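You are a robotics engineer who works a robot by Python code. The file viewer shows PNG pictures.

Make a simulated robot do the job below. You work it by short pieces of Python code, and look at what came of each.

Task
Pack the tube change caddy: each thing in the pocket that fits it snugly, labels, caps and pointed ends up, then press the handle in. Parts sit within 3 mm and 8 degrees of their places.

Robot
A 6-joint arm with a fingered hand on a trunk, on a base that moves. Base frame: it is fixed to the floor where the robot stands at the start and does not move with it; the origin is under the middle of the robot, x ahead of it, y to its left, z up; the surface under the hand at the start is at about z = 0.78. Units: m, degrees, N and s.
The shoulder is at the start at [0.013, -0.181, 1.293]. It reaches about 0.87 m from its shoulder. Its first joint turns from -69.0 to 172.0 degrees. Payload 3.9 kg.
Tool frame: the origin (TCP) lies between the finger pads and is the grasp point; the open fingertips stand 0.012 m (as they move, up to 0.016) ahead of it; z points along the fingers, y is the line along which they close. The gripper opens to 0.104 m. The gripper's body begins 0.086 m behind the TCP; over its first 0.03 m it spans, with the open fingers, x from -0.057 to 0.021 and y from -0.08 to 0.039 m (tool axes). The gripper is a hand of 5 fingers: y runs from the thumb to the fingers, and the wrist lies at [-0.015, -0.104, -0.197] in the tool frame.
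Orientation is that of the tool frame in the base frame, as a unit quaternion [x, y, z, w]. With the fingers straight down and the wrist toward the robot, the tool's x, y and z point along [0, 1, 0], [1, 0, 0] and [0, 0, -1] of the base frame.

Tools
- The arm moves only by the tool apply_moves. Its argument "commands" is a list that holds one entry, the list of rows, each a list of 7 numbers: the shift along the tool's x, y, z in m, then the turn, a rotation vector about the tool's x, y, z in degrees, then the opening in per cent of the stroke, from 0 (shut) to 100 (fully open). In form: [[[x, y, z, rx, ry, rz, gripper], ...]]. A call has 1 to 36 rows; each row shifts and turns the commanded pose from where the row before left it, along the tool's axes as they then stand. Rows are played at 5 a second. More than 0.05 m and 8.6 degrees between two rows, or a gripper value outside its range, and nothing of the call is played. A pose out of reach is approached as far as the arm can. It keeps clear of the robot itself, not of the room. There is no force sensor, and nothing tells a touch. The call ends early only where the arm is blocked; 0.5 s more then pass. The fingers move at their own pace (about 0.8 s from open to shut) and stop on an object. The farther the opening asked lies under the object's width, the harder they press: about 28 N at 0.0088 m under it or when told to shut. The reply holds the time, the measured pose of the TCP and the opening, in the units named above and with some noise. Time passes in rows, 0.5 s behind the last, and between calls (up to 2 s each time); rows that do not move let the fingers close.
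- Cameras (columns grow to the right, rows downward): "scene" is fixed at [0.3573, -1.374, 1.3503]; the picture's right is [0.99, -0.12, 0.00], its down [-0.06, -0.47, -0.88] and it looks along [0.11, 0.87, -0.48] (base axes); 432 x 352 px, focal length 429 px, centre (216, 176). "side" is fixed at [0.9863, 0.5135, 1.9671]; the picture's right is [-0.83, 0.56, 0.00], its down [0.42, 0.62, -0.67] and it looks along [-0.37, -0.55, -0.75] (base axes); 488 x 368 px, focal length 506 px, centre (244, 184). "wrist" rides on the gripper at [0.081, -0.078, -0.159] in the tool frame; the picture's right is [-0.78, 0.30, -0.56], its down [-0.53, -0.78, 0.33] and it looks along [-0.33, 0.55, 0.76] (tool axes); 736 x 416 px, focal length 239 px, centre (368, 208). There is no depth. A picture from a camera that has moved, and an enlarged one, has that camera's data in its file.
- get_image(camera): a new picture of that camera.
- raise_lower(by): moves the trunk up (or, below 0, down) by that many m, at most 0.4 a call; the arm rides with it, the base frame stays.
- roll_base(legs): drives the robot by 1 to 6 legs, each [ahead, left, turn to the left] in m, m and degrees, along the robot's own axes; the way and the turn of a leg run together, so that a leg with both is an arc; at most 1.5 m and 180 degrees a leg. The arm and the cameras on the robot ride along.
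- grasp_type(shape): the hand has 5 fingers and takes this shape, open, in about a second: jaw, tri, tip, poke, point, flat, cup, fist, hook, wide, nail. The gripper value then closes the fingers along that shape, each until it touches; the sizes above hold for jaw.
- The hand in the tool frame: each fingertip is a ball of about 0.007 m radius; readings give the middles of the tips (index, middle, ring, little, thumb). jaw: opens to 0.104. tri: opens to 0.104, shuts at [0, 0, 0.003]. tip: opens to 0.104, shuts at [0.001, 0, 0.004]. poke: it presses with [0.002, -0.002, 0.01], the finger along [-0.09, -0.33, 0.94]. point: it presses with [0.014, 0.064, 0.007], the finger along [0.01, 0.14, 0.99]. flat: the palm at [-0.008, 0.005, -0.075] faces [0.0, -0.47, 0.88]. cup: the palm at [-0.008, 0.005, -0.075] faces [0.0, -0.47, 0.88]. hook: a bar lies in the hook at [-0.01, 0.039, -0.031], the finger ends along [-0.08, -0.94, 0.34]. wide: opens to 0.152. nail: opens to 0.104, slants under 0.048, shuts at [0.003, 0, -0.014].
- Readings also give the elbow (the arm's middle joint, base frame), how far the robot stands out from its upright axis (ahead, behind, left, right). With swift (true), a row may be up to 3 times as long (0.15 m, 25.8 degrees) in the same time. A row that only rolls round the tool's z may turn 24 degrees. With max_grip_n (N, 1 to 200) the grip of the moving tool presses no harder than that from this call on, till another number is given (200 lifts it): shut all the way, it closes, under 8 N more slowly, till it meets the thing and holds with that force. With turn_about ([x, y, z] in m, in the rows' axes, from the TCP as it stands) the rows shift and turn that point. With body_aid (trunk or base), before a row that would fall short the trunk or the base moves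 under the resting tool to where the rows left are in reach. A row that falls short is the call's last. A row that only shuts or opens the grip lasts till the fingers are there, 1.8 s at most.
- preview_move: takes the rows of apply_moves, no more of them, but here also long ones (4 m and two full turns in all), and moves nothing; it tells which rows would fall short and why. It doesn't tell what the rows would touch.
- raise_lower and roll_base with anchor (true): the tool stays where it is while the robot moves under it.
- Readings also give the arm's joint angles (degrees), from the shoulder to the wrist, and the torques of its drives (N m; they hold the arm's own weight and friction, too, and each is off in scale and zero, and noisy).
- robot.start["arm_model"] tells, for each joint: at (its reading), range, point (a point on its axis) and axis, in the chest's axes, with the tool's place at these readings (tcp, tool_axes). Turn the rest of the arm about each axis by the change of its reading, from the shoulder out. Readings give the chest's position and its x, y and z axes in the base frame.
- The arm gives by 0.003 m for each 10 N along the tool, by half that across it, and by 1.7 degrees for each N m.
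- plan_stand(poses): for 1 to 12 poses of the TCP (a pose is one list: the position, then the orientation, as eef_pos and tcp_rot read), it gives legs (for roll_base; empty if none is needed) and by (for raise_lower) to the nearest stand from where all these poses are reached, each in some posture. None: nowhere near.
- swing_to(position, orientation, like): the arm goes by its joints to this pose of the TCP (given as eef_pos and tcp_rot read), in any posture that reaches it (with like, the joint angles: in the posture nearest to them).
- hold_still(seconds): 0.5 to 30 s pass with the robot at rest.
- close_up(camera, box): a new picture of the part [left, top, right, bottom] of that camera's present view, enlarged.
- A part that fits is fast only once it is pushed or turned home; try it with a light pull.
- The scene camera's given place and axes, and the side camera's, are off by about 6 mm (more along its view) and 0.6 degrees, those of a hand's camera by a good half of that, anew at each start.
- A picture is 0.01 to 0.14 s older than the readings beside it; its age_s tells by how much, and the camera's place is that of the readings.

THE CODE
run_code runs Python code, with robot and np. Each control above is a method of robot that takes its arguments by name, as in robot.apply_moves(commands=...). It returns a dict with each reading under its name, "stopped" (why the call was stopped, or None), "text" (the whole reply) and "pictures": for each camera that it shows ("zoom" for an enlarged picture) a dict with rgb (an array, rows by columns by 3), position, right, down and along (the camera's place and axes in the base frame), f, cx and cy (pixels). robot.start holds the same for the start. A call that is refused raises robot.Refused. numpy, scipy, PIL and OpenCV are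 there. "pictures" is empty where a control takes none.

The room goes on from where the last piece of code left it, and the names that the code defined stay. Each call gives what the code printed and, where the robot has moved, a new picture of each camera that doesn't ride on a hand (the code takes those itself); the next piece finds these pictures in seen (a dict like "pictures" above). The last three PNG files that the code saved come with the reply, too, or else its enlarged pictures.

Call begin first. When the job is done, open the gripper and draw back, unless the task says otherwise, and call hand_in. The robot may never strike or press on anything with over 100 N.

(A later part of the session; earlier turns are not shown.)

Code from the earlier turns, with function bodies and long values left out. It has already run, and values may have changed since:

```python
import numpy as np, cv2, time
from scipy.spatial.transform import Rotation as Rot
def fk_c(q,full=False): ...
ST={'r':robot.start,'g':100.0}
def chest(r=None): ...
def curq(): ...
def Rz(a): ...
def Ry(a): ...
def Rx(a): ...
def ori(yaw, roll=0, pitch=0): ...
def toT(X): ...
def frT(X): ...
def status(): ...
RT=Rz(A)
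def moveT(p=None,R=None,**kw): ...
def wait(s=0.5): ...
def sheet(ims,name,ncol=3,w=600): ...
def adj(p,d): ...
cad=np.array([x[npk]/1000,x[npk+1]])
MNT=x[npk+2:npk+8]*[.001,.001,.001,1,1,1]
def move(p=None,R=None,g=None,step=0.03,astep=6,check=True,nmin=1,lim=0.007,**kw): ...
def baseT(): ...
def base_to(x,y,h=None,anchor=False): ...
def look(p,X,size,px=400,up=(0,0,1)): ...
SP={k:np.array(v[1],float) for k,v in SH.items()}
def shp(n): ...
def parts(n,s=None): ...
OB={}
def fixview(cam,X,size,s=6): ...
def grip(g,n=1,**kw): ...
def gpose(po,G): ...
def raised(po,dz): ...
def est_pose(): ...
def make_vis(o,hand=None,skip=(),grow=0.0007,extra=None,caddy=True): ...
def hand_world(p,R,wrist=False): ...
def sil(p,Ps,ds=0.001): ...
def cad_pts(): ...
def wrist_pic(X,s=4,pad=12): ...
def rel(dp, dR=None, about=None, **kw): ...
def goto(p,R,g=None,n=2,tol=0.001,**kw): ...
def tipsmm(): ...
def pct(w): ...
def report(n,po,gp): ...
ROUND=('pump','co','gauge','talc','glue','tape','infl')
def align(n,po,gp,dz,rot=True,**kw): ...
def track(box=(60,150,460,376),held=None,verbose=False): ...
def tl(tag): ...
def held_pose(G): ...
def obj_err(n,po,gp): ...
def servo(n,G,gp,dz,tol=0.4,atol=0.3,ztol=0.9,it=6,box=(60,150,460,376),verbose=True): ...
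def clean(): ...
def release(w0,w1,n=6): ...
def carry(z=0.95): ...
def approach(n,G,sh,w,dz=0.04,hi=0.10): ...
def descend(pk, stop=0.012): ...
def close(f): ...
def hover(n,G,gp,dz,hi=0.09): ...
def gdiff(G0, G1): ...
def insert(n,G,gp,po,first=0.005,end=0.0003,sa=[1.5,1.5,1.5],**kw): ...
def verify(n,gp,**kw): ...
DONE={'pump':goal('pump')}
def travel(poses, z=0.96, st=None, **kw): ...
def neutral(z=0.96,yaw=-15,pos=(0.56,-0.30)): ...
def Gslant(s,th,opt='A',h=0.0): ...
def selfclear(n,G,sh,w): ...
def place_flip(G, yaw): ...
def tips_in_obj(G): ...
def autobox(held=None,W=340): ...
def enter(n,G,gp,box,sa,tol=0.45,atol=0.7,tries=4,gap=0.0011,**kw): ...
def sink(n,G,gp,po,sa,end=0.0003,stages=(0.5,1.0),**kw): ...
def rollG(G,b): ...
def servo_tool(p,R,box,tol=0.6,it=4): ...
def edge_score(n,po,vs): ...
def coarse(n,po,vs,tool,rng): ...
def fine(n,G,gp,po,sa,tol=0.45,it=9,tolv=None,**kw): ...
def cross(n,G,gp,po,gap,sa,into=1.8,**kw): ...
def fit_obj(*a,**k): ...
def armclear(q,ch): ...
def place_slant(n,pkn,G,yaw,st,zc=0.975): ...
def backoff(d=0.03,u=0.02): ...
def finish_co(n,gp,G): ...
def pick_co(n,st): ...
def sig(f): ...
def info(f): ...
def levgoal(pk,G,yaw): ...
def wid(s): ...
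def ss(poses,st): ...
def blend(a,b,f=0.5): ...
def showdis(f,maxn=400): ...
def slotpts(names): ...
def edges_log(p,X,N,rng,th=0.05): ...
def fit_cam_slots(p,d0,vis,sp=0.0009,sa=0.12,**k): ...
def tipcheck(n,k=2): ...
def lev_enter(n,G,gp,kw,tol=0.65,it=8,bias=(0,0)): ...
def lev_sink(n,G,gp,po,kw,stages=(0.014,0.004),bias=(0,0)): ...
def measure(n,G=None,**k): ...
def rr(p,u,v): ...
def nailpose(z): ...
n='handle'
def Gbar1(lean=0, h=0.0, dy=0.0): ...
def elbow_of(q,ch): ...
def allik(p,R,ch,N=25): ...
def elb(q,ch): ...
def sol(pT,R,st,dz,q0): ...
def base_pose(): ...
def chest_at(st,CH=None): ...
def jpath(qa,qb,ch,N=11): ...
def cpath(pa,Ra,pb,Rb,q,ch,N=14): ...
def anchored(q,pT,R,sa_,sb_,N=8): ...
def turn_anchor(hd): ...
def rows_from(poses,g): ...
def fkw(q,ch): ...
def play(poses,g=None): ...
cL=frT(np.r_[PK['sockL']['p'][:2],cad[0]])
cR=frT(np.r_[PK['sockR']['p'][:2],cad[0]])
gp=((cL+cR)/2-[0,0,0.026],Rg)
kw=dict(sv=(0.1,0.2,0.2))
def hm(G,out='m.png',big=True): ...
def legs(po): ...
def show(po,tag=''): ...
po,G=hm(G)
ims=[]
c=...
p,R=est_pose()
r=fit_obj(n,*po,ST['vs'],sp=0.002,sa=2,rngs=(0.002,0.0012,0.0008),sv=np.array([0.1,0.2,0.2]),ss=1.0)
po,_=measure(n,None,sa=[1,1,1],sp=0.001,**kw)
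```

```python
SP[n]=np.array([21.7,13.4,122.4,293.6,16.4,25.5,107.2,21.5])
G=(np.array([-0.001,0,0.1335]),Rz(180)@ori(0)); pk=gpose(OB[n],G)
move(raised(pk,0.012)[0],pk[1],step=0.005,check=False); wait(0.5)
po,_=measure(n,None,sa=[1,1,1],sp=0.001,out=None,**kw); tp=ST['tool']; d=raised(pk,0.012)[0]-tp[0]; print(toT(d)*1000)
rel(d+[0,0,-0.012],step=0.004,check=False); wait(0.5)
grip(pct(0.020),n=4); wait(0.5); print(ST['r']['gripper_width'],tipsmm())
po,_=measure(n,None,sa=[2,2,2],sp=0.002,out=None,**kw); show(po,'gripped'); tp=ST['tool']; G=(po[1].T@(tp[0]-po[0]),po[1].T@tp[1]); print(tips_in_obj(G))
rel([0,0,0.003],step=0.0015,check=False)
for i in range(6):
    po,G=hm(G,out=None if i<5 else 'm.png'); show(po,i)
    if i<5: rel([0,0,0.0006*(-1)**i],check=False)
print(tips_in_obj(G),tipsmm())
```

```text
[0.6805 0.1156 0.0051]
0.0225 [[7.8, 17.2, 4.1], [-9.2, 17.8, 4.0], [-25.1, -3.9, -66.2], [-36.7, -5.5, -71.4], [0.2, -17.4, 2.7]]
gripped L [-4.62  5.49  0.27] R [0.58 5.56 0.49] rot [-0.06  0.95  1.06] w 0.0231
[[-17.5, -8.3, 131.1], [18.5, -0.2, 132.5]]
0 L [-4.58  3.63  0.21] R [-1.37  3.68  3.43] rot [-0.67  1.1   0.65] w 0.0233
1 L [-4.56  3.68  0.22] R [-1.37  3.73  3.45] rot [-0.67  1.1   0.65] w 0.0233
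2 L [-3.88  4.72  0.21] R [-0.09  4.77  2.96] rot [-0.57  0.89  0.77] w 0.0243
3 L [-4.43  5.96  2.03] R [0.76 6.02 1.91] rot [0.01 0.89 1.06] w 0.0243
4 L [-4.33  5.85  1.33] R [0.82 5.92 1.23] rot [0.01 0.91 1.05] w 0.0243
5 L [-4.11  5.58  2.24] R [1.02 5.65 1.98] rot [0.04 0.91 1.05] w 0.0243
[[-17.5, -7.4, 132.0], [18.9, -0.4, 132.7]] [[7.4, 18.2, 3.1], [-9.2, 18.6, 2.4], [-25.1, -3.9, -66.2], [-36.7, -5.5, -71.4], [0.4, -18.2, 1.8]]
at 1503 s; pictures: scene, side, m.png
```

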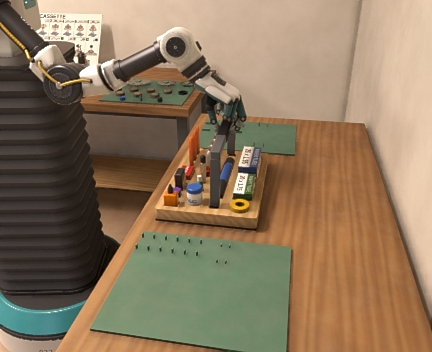

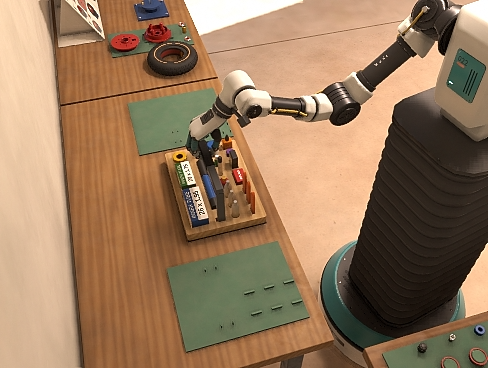

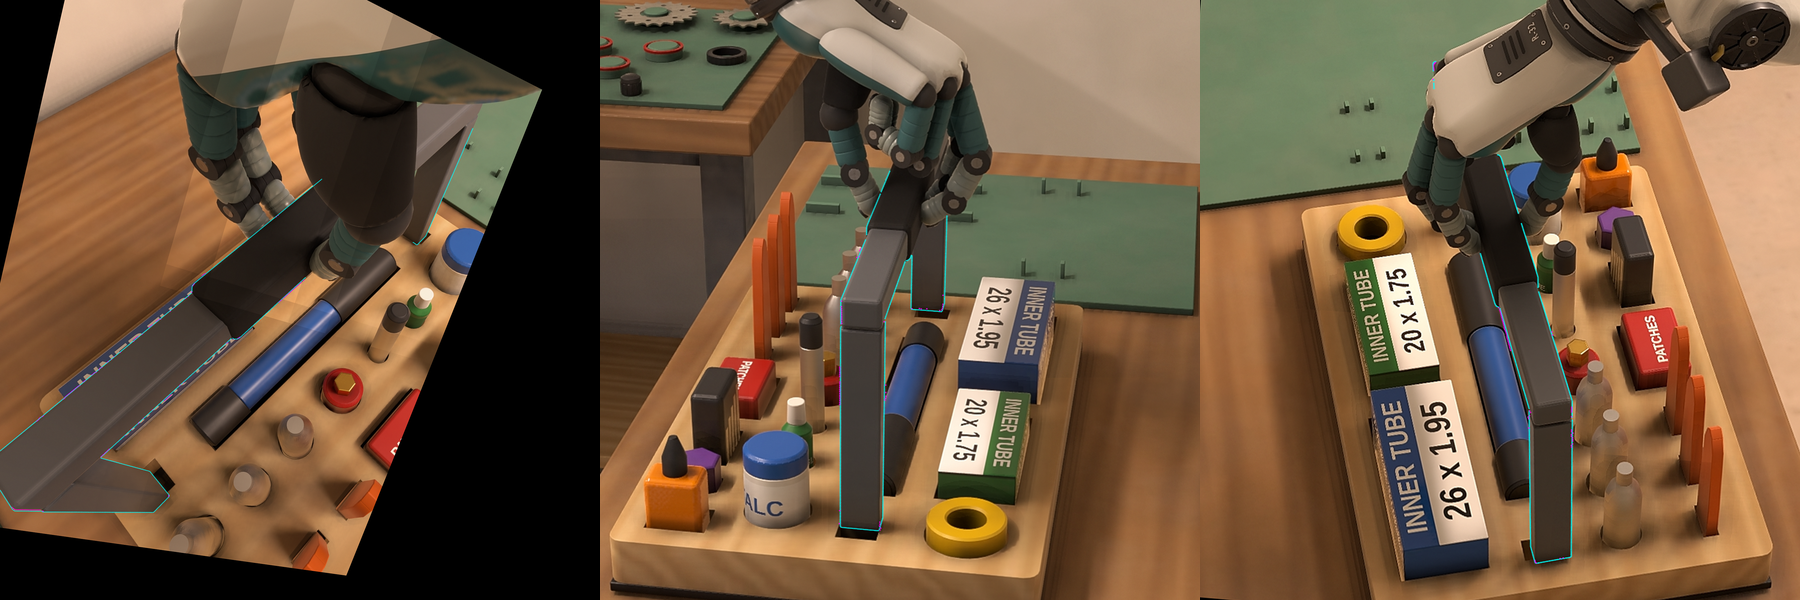

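```python
def htarget(beta=0,gamma=0,off=(0,0),gap=2.0,about=0.0):
    # pose with the given leg tip (about: -0.14 left, 0 middle, 0.14 right) at this offset and gap
    R=RT@Rx(gamma)@Ry(beta)@RT.T@gp[1]; c=(cL+cR)/2+gp[1]@[0,about,0]+frT([off[0]/1000,off[1]/1000,gap/1000])
    return c-R@[0,about,0],R
def hmove(po,tg,f=1.0,fr=None,step=0.002):
    fr=f if fr is None else fr
    dR=Rot.from_rotvec(Rot.from_matrix(tg[1]@po[1].T).as_rotvec()*fr).as_matrix()
    pt,Rt=ST['tool']; new=po[0]+(tg[0]-po[0])*f+dR@(pt-po[0]); p,R=ST['cmd']
    move(p+(new-pt),dR@R,step=step,astep=0.6,check=False)
def herr(po,tg):
    return [toT(po[0]+po[1]@[0,y,0]-tg[0]-tg[1]@[0,y,0])*1000 for y in (-0.14,0.14)]
def hservo(po,G,tg,tx=0.3,ty=0.3,tz=0.8,it=8):
    for i in range(it):
        eL,eR=herr(po,tg)
        if max(abs(eL[0]),abs(eR[0]))<tx and abs(eL[1]+eR[1])/2<ty and max(abs(eL[2]),abs(eR[2]))<tz: return po,G,True
        big=max(np.abs(eL).max(),np.abs(eR).max())>1.5
        hmove(po,tg,1.0 if big else 0.7)
        po,G=hm(G); show(po,i)
    return po,G,False
tg=htarget(1.5,0,(-0.15,0),2.3)
po,G,ok=hservo(po,G,tg,it=6); print(ok,tips_in_obj(G))
```

```text
0 L [-1.63 -0.31  2.14] R [ 0.89 -0.29  2.33] rot [-0.05  1.47  0.51] w 0.0243
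1 L [-0.57  0.26  3.12] R [-0.51  0.26  2.26] rot [0.17 1.53 0.01] w 0.0243
2 L [-0.58  0.18  3.04] R [-0.52  0.18  2.32] rot [0.14 1.53 0.01] w 0.0243
3 L [-0.51  0.14  2.14] R [-0.39  0.14  1.74] rot [0.08 1.55 0.03] w 0.0243
4 L [-0.47  0.23  2.29] R [-0.38  0.23  1.71] rot [0.11 1.55 0.02] w 0.0243
5 L [-0.48  1.27  2.79] R [-0.36  1.28  1.95] rot [0.17 1.55 0.03] w 0.0243
False [[-17.6, -7.6, 131.8], [18.8, -0.6, 132.5]]
at 1509 s; pictures: scene, side, m.png
```

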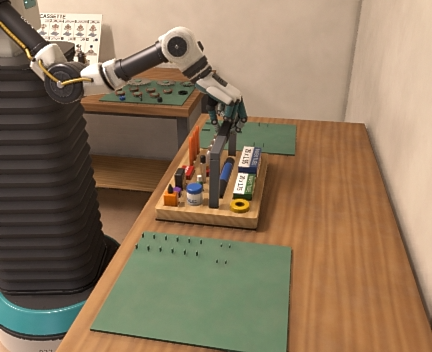

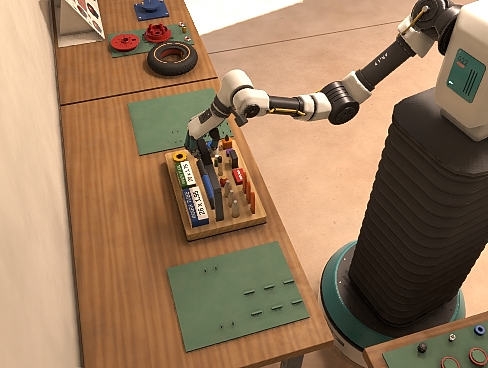

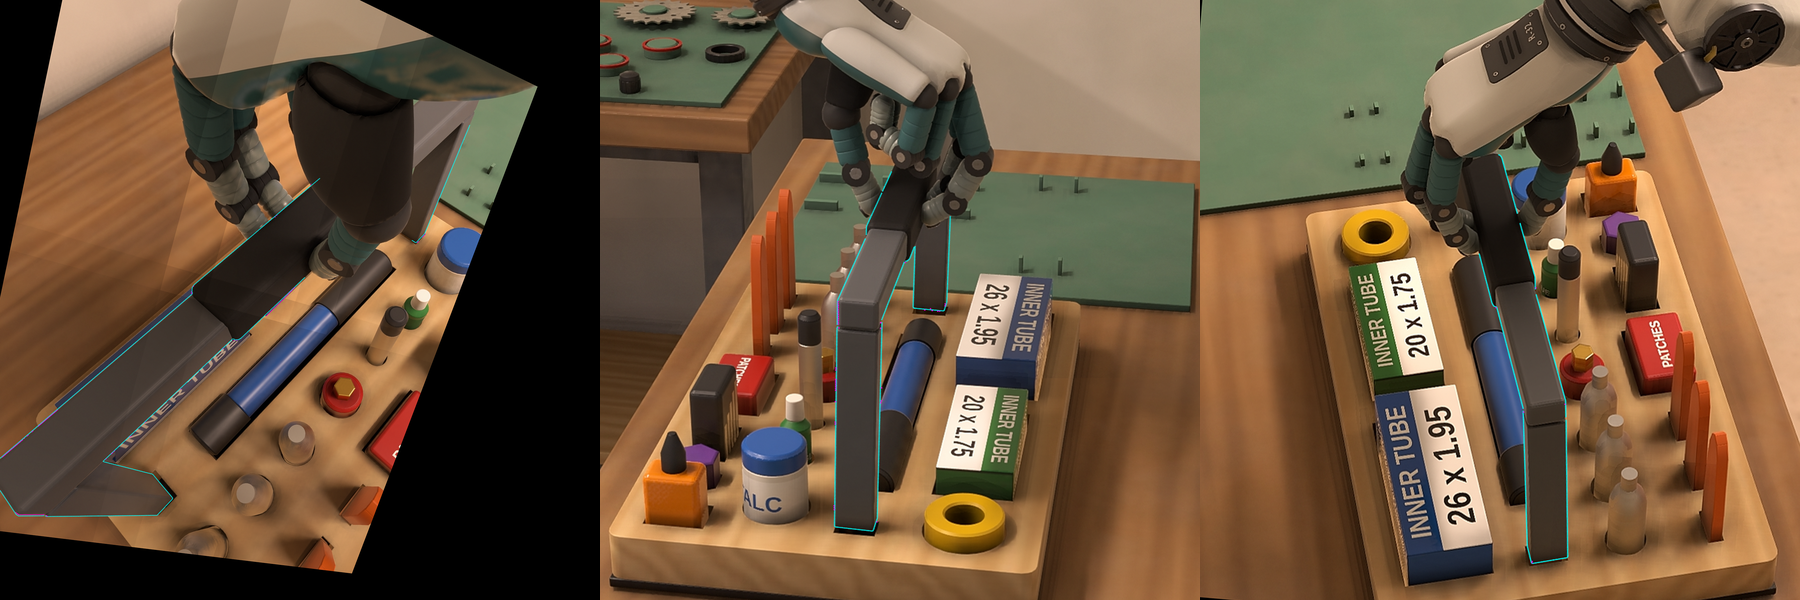

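```python
def legviews(name='g.png'):
    ims=[]
    for c,cam in [(cL,'wrist'),(cL,'side'),(cL,'scene'),(cR,'scene')]:
        f=adj(wrist_pic(np.array([c+[0.025,0.025,0],c-[0.025,0.025,0],c+[0.025,-0.025,0.02],c+[-0.025,0.025,0.02]]),s=6),MNT) if cam=='wrist' else fixview(cam,c,0.02)
        ims.append(look(f,c,0.045,450)['rgb'])
    sheet(ims,name,4,450)
rel(frT([0.0003,-0.0011,-0.0008]),check=False)
po,G=hm(G,out=None); show(po,'a')
L,R_=legs(po)
rel(frT([-(L[0]+R_[0])/2*0.5/1000,-L[1]*0.6/1000,-((L[2]+R_[2])/2+1.5)/1000]),step=0.0015,check=False)
po,G=hm(G,out=None); show(po,'b'); print(tips_in_obj(G))
legviews()
```

```text
a L [-0.03 -0.45  1.5 ] R [ 0.01 -0.45  1.01] rot [0.1  1.55 0.01] w 0.0243
b L [ 0.45 -0.75 -1.39] R [ 0.55 -0.75 -0.82] rot [-0.12  1.38  0.02] w 0.0242
[[-17.7, -7.3, 131.8], [18.7, -0.3, 132.6]]
at 1511 s; pictures: scene, side, g.png
```

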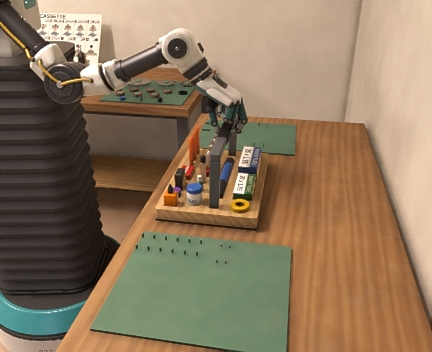

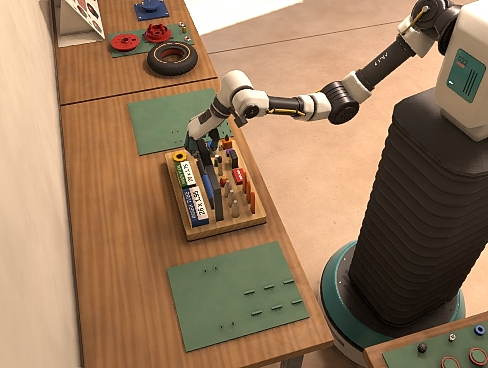

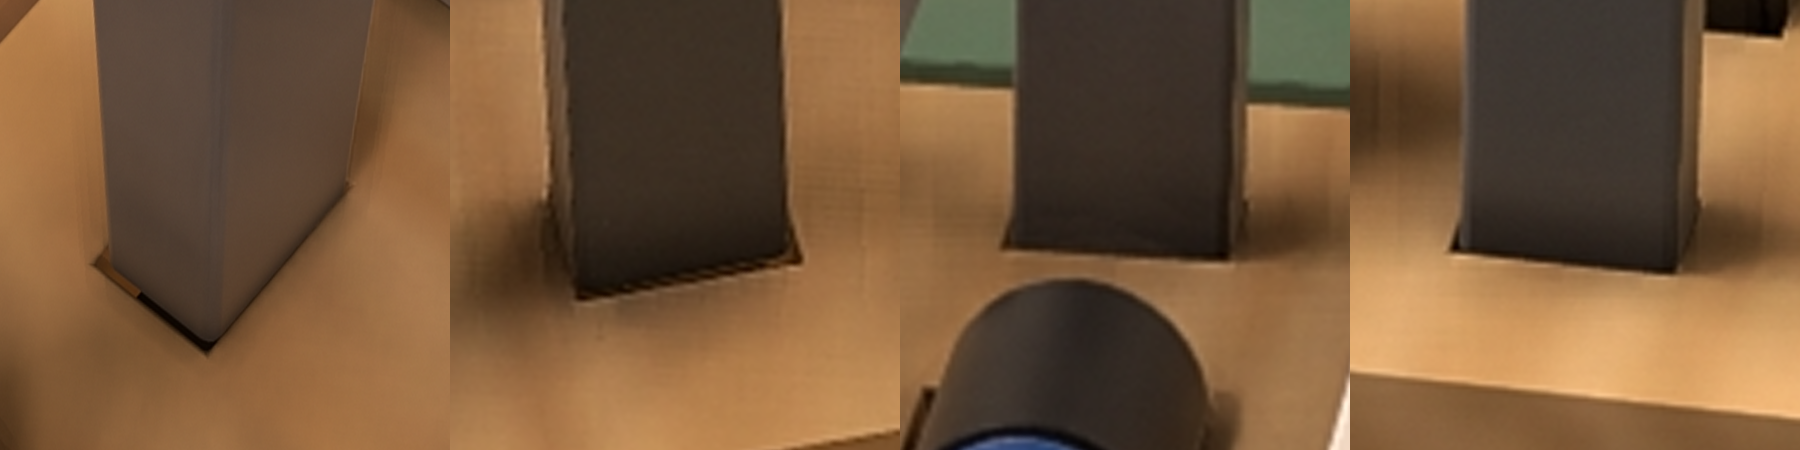

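```python
for gap,beta in [(-4,0.7),(-9,0.1),(-15,0.0)]:
    hmove(po,htarget(beta,0,(0,-0.1),gap),1.0,step=0.0015)
    G0=G; po,G=hm(G); show(po,gap); print('   slip',gdiff(G0,G),'cmd-tool',toT(ST['cmd'][0]-ST['tool'][0])*1000,ST['r']['joint torques'])
    L,R_=legs(po)
    if max(L[2],R_[2])>gap+2.0: print('held up'); break
legviews()
```

```text
-4 L [ 0.39 -0.48 -3.77] R [ 0.42 -0.48 -4.19] rot [0.09 0.63 0.01] w 0.0242
   slip (array([ 0.8889, -0.3538,  0.1554]), array([0.1981, 0.3256, 0.0506])) cmd-tool [0.3002 1.3346 0.1708] [17.55, 4.3, -0.18, 8.43, -1.24, 0.87, -0.03]
-9 L [  0.45  -0.58 -10.27] R [ 0.56 -0.57 -7.61] rot [-0.54  0.03  0.02] w 0.0243
   slip (array([-1.6361,  0.5085, -0.1403]), array([-0.2885, -0.6611, -0.0296])) cmd-tool [-0.2018  0.4488  0.2695] [16.87, 3.26, 0.07, 9.06, -1.26, 0.92, 0.02]
-15 L [  0.06  -0.27 -14.67] R [ -0.05  -0.27 -14.57] rot [-0.02 -0.19 -0.02] w 0.0243
   slip (array([1.0108, 0.5316, 0.1686]), array([-0.1962,  0.4039,  0.0595])) cmd-tool [ 0.3261  0.6342 -0.2702] [16.9, 2.93, -0.28, 8.78, -1.3, 0.86, -0.09]
at 1516 s; pictures: scene, side, m.png, g.png
```

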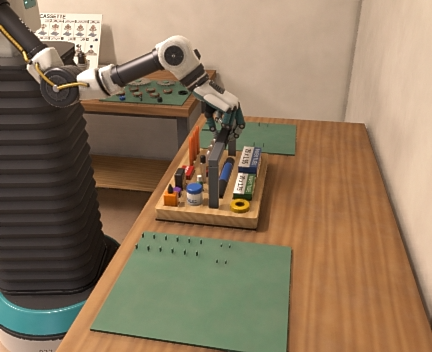

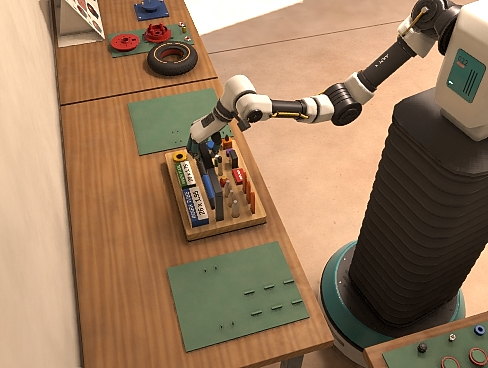

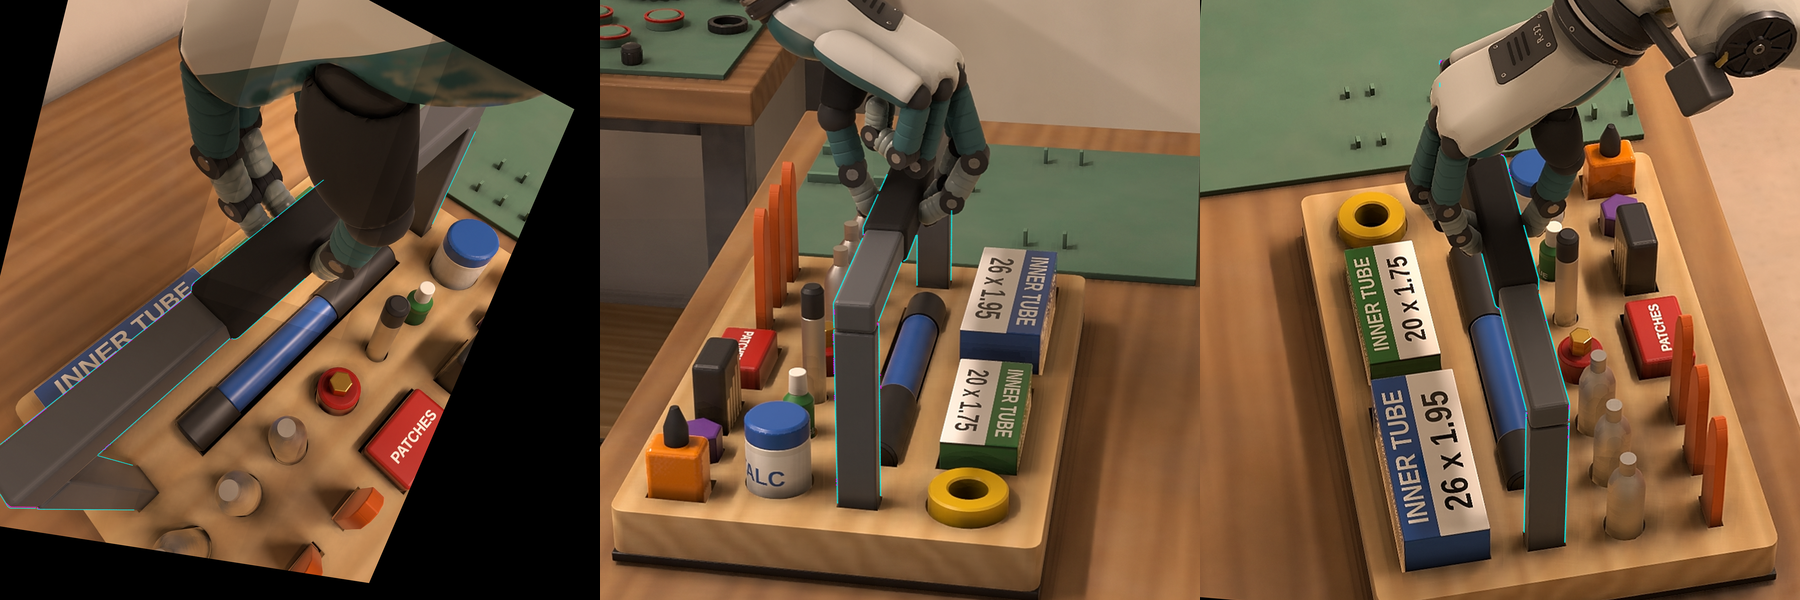

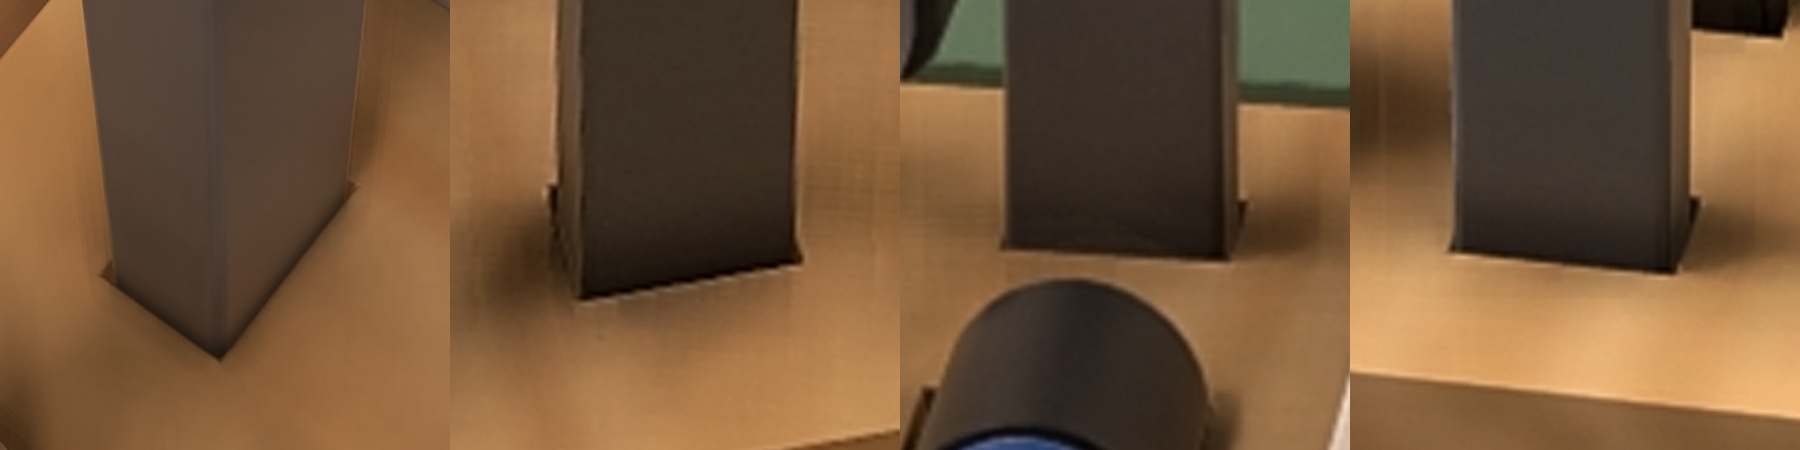

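```python
def Jac():
    pp,RR,pts,axs=fk_c(curq(),True); ch=chest(); W=pts@ch[1].T+ch[0]; ax=axs@ch[1].T; P=ch[0]+ch[1]@pp
    return np.array([np.cross(a,P-w) for a,w in zip(ax,W)])
def tq(k=3):
    acc=[]
    for i in range(k): wait(0.5); t=np.array(ST['r']['joint torques']); acc.append(t[[0,1,3,4,5,6]])
    return np.mean(acc,0)
T0=tq(); print(T0,Jac()[:,2].round(3))
def fz(T): j=Jac()[:,2]; w=np.array([1/1.0,1/1.0,1/0.6,1/0.2,1/0.15,1/0.1]); return -float((j*w*w)@(T-T0)/((j*w)@(j*w)))
for i in range(5):
    rel([0,0,-0.003],step=0.0015,check=False)
    G0=G; po,G=hm(G); show(po,i); T=tq(2); print('   tips',tips_in_obj(G),'cmd-tool',(toT(ST['cmd'][0]-ST['tool'][0])*1000).round(2),(T-T0).round(2),'Fz %.1f'%fz(T))
    if abs(fz(T))>14: break
```

```text
[17.2667  3.4767  8.63   -1.2333  0.9433 -0.06  ] [ 0.597  0.131  0.395 -0.06   0.108  0.009]
0 L [  0.38   0.19 -16.71] R [ -0.04   0.19 -17.23] rot [ 0.11 -0.15 -0.09] w 0.0231
   tips [[-17.0, -7.9, 131.0], [18.9, -0.5, 133.0]] cmd-tool [ 0.2   0.32 -1.07] [-0.34 -0.68 -0.04 -0.02 -0.08  0.08] Fz 0.4
1 L [  0.01  -0.12 -21.6 ] R [ -0.06  -0.12 -21.02] rot [-0.12  0.02 -0.01] w 0.0224
   tips [[-17.7, -8.3, 130.8], [19.3, 0.6, 132.3]] cmd-tool [-0.1   0.19 -0.09] [ 0.08  0.13 -0.06 -0.02 -0.11  0.06] Fz 0.3
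2 L [  0.13  -0.02 -24.07] R [  0.02  -0.02 -26.21] rot [ 0.44 -0.15 -0.02] w 0.0227
   tips [[-18.7, -8.1, 132.0], [18.7, 0.5, 132.5]] cmd-tool [-0.14  1.18  0.69] [-0.63  0.59 -0.07 -0.19 -0.14  0.06] Fz 0.5
3 L [ -0.02  -0.58 -26.39] R [ -0.06  -0.58 -25.6 ] rot [-0.16 -0.14 -0.01] w 0.0225
   tips [[-18.5, -8.0, 132.1], [18.9, 0.7, 132.5]] cmd-tool [ 0.16  0.5  -1.43] [-1.64 -0.66 -0.81  0.21 -0.27  0.08] Fz 2.4
4 L [  0.34   0.16 -25.03] R [  0.27   0.16 -25.67] rot [ 0.13 -0.03 -0.02] w 0.0229
   tips [[-18.8, -8.2, 131.1], [18.6, 0.5, 131.4]] cmd-tool [-0.72  0.26 -4.09] [-3.74 -0.67 -2.5   0.36 -0.56  0.03] Fz 5.8
at 1529 s; pictures: scene, side, m.png
```

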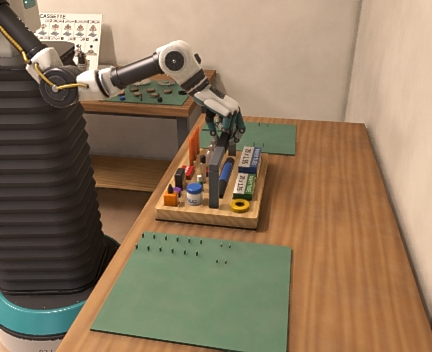

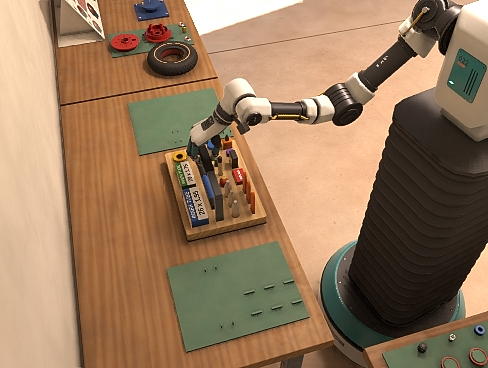

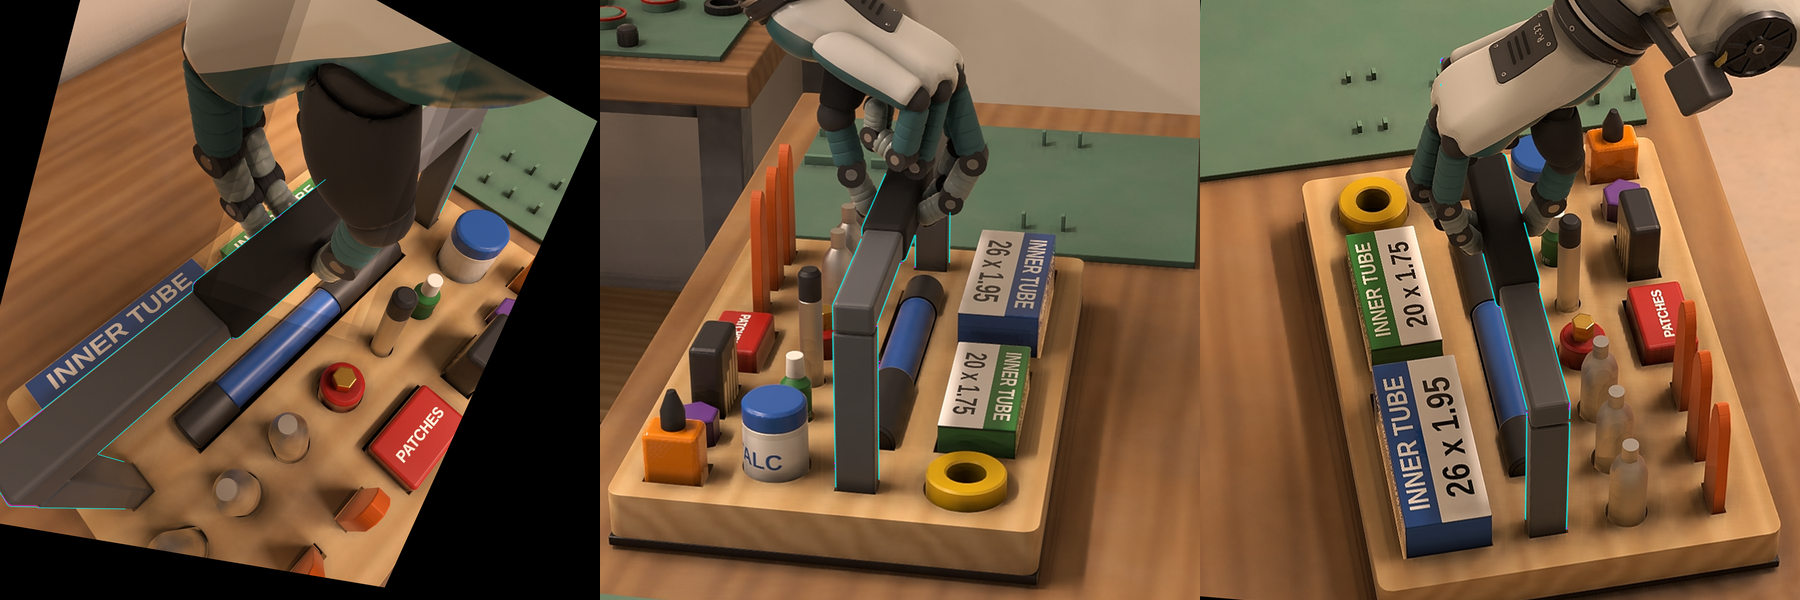

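```python
for i in range(3):
    rel([0,0,-0.003],step=0.0015,check=False,lim=0.02)
    G0=G; po,G=hm(G); show(po,i); T=tq(2); tt=tips_in_obj(G)
    print('   tips',tt,'cmd-tool',(toT(ST['cmd'][0]-ST['tool'][0])*1000).round(2),(T-T0).round(2),'Fz %.1f'%fz(T))
    if abs(fz(T))>35 or min(tt[0][2],tt[1][2])<126: break
```

```text
0 L [  0.32   0.05 -25.47] R [  0.18   0.05 -25.47] rot [ 0.   -0.01 -0.03] w 0.0224
   tips [[-17.5, -7.8, 130.9], [18.1, -0.1, 131.7]] cmd-tool [-0.38 -0.06 -6.68] [-5.8  -1.47 -3.83  0.67 -1.1  -0.01] Fz 9.9
1 L [  0.34   0.1  -25.3 ] R [  0.17   0.1  -25.58] rot [ 0.06 -0.01 -0.03] w 0.0241
   tips [[-17.9, -7.3, 130.0], [17.8, 0.4, 130.7]] cmd-tool [-0.75  0.56 -8.76] [-7.63 -0.16 -5.66  0.43 -1.11 -0.08] Fz 11.7
2 L [  0.35   0.14 -25.36] R [  0.21   0.14 -25.51] rot [ 0.03 -0.02 -0.03] w 0.0244
   tips [[-17.8, -7.2, 129.7], [17.8, 0.6, 130.2]] cmd-tool [ -0.71   0.59 -11.32] [-10.19  -0.74  -7.38   0.63  -1.64  -0.19] Fz 16.1
at 1535 s; pictures: scene, side, m.png
```

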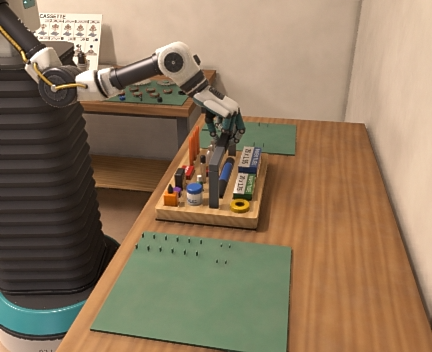

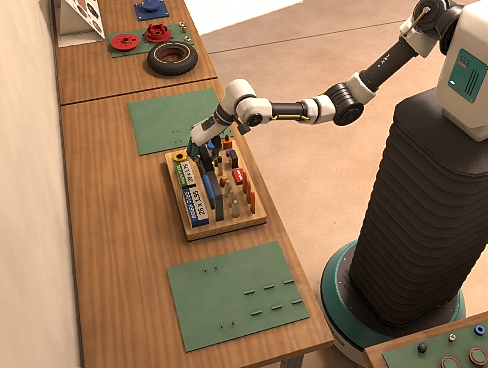

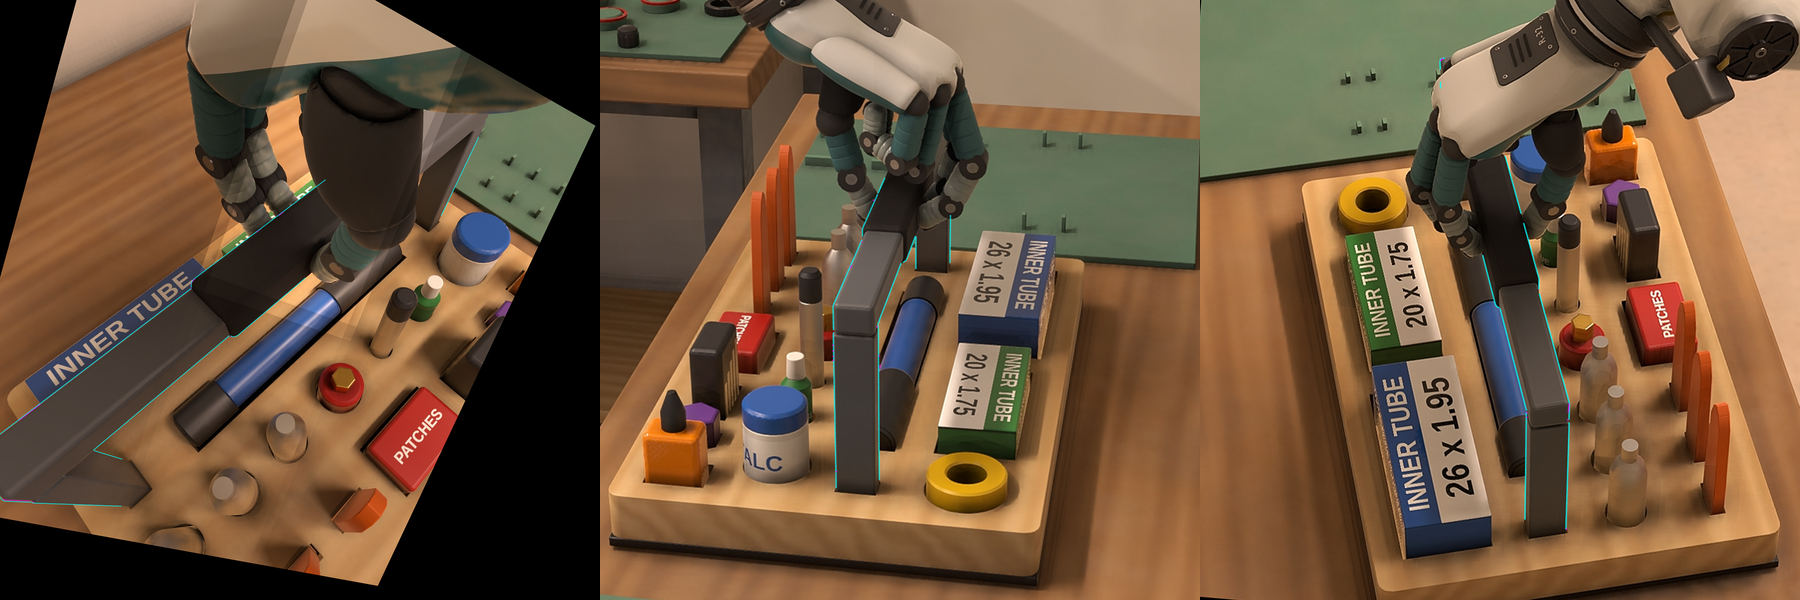

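```python
d=(ST['tool'][0]-ST['cmd'][0])[2]
rel([0,0,d+0.0015],step=0.002,check=False,lim=0.02)
for i in range(3):
    G0=G; po,G=hm(G); show(po,i); T=tq(2); tt=tips_in_obj(G)
    print('   tips',tt,'cmd-tool',(toT(ST['cmd'][0]-ST['tool'][0])*1000).round(2),(T-T0).round(2),'Fz %.1f'%fz(T))
    L,R_=legs(po)
    if i==2 or max(L[2],R_[2])>-23.8: break
    rel([0,0,0.0025],step=0.00125,check=False,lim=0.02)
```

```text
0 L [  0.26   0.19 -24.74] R [  0.22   0.19 -25.76] rot [ 0.21 -0.05 -0.01] w 0.023
   tips [[-17.7, -10.0, 130.5], [17.5, -0.9, 130.9]] cmd-tool [-0.78  0.41 -0.16] [-1.43 -0.02 -0.84  0.1  -0.23  0.07] Fz 2.1
1 L [  0.25   0.28 -24.75] R [  0.24   0.28 -25.74] rot [ 0.2  -0.06 -0.  ] w 0.0222
   tips [[-18.5, -7.6, 131.2], [18.4, -0.4, 131.6]] cmd-tool [0.12 0.82 1.64] [-0.97  0.98  0.21 -0.43 -0.47 -0.01] Fz 1.3
2 L [  0.28   0.13 -25.23] R [  0.24   0.13 -25.61] rot [ 0.08 -0.05 -0.01] w 0.0222
   tips [[-18.5, -7.6, 131.7], [18.4, -0.3, 132.1]] cmd-tool [0.07 0.75 3.78] [ 2.37  0.87  2.04 -0.51  0.37  0.08] Fz -4.5
at 1543 s; pictures: scene, side, m.png
```

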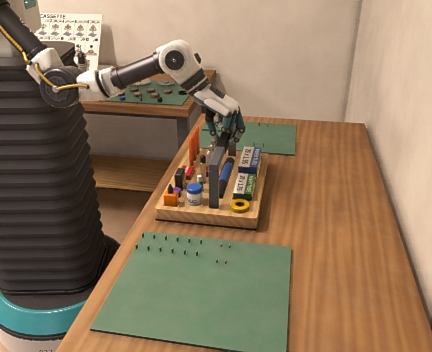

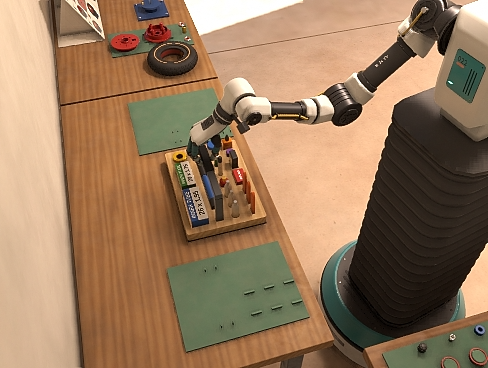

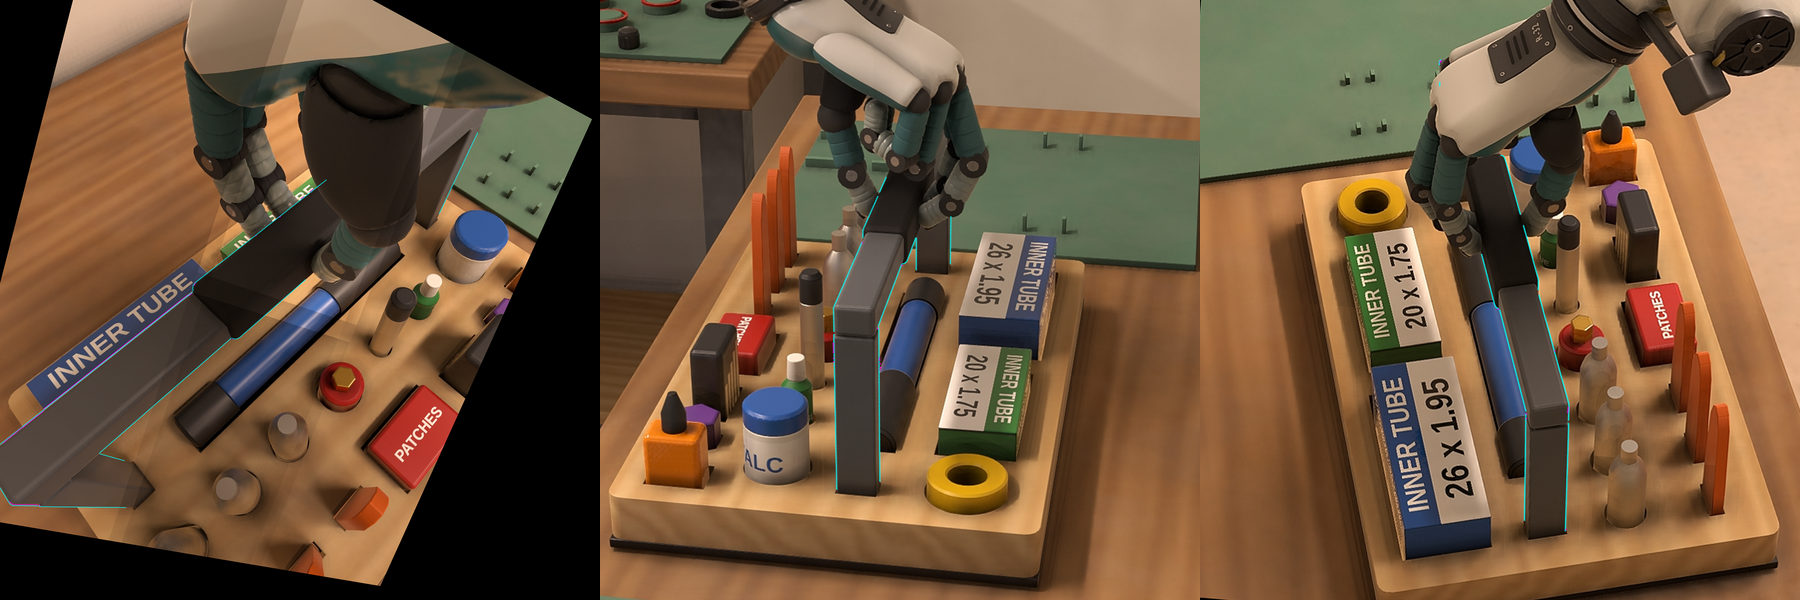

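```python
rel([0,0,-0.0042],step=0.0015,check=False,lim=0.02); wait(0.5)
OB[n]=po
grip(pct(0.046),n=5); wait(0.5); print(ST['r']['gripper_width'])
rel([0,0,0.04],step=0.008); rel([0,0,0.06],step=0.02); wait(0.5); status()
po,_=measure(n,None,sa=[1,1,1],sp=0.001,**kw); show(po,'handle'); report(n,po,gp); OB[n]=po
for k_ in DONE:
    try:
        p_,_=measure(k_,None,sa=[1.5,1.5,0.1 if shp(k_) in ROUND else 1.5],sp=0.001,out=None,rngs=(0.002,0.0012,0.0008),**kw); report(k_,p_,DONE[k_])
    except Exception as e: print(k_,'ERR',e)
po,_=measure(n,None,sa=[1,1,1],sp=0.001,**kw)
```

```text
0.0464
t 1550.0 T-pos [ 0.5984 -0.2327  1.0238] w 0.0464 q [ 40.8  13.2  85.    6.  -88.    8.5] base [-0.0753, -0.0012, -5.5] trunk [-0.396, 0.061]
handle L [  0.28  -0.12 -25.51] R [  0.28  -0.12 -25.32] rot [-0.04 -0.03 -0.  ] w 0.0464
handle origin off [ 0.28 -0.12  0.58] far end off [ 0.22 -0.02  0.58] rot [-0.04 -0.03 -0.  ]
pump origin off [ 1.45  0.45 -0.02] far end off [ 1.17  0.45 -0.28] rot [ 0.07  0.33 -0.08]
tubeS origin off [ 0.34 -0.32 -0.29] far end off [ 0.35 -0.56 -0.29] rot [0.29 0.01 0.78]
tape origin off [0.18 0.7  1.13] far end off [0.26 0.69 1.13] rot [ 0.05  0.24 -0.  ]
tubeL origin off [-0.77 -0.14  0.47] far end off [-0.8   0.01  0.47] rot [-0.16 -0.03  0.01]
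hex origin off [-0.15  0.57  0.44] far end off [0.13 0.93 0.43] rot [-0.65  0.5   0.1 ]
oil origin off [-0.59  0.    0.54] far end off [-0.73 -0.54  0.54] rot [ 0.39 -0.1   0.2 ]
infl origin off [-0.27  0.08 -0.8 ] far end off [-0.15 -0.51 -0.8 ] rot [0.78 0.12 4.49]
patch origin off [-0.56  0.06 -0.25] far end off [-0.79  0.09 -0.25] rot [-0.06 -0.49  0.16]
multi origin off [0.67 0.47 0.1 ] far end off [0.3  0.52 0.1 ] rot [-0.04 -0.29 -0.02]
gauge origin off [ 0.11  0.75 -0.05] far end off [ 0.08  0.1  -0.05] rot [ 0.36 -0.01 -0.  ]
co3 origin off [-0.31  0.16  0.51] far end off [-0.29  0.01  0.51] rot [0.1  0.01 0.  ]
co2 origin off [-0.83 -0.07  0.55] far end off [-0.9  -0.53  0.55] rot [ 0.31 -0.04  0.  ]
co1 origin off [0.09 0.58 0.61] far end off [0.02 0.24 0.61] rot [ 0.22 -0.05  0.  ]
glue origin off [-0.48  0.36 -0.42] far end off [-0.53  0.52 -0.42] rot [-0.14 -0.04  0.  ]
talc origin off [-0.21  0.62  0.82] far end off [-0.22  0.24  0.82] rot [ 0.32 -0.01 -0.  ]
levB origin off [0.28 0.91 0.41] far end off [0.17 0.45 0.41] rot [ 0.23 -0.06  0.98]
levA origin off [0.66 0.59 0.52] far end off [0.68 0.76 0.52] rot [-0.09  0.01  1.56]
levC origin off [-0.01  0.91  0.41] far end off [0.03 0.98 0.41] rot [-0.04  0.02  0.86]
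at 1560 s; pictures: scene, side, m.png
```

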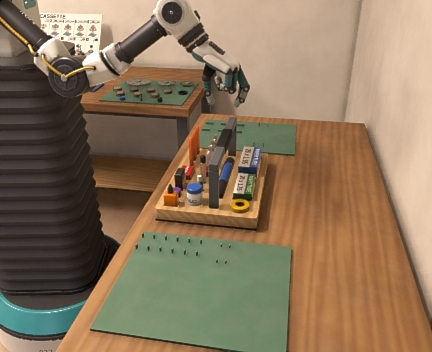

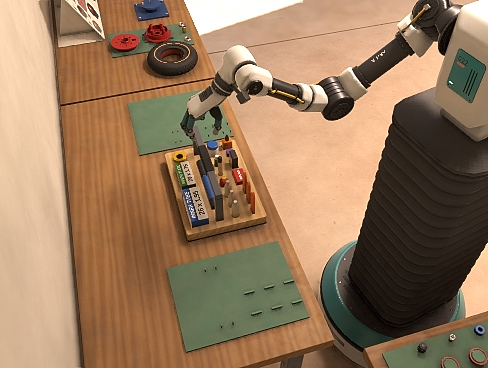

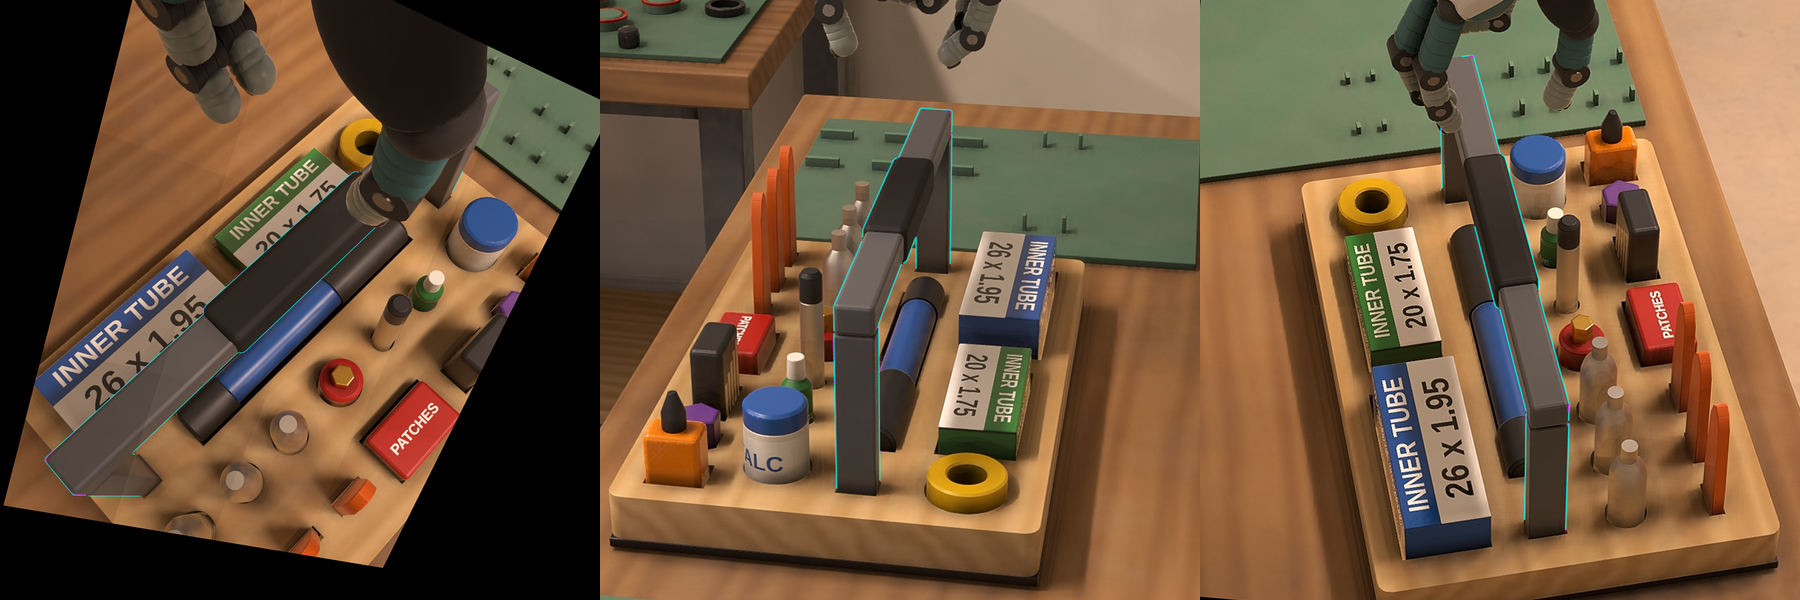

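```python
carry(1.07)
grip(100,n=4)
b=baseT(); base_to(-0.2,-0.05,b[2]); 
moveT([0.36,-0.27,1.07],ST['cmd'][1]); wait(2.0); status()
c=frT([0.585,-0.232,0.85])
sheet([fixview('scene',c,0.22)['rgb'],fixview('side',c,0.22)['rgb']],'f.png',2,900)
```

```text
t 1572.7 T-pos [ 0.3588 -0.2715  1.0677] w 0.0955 q [  29.    20.2  115.5   13.3 -106.1   16.3] base [-0.2068, 0.013, -5.8] trunk [-0.396, 0.061]
at 1573 s; pictures: scene, side, f.png
```

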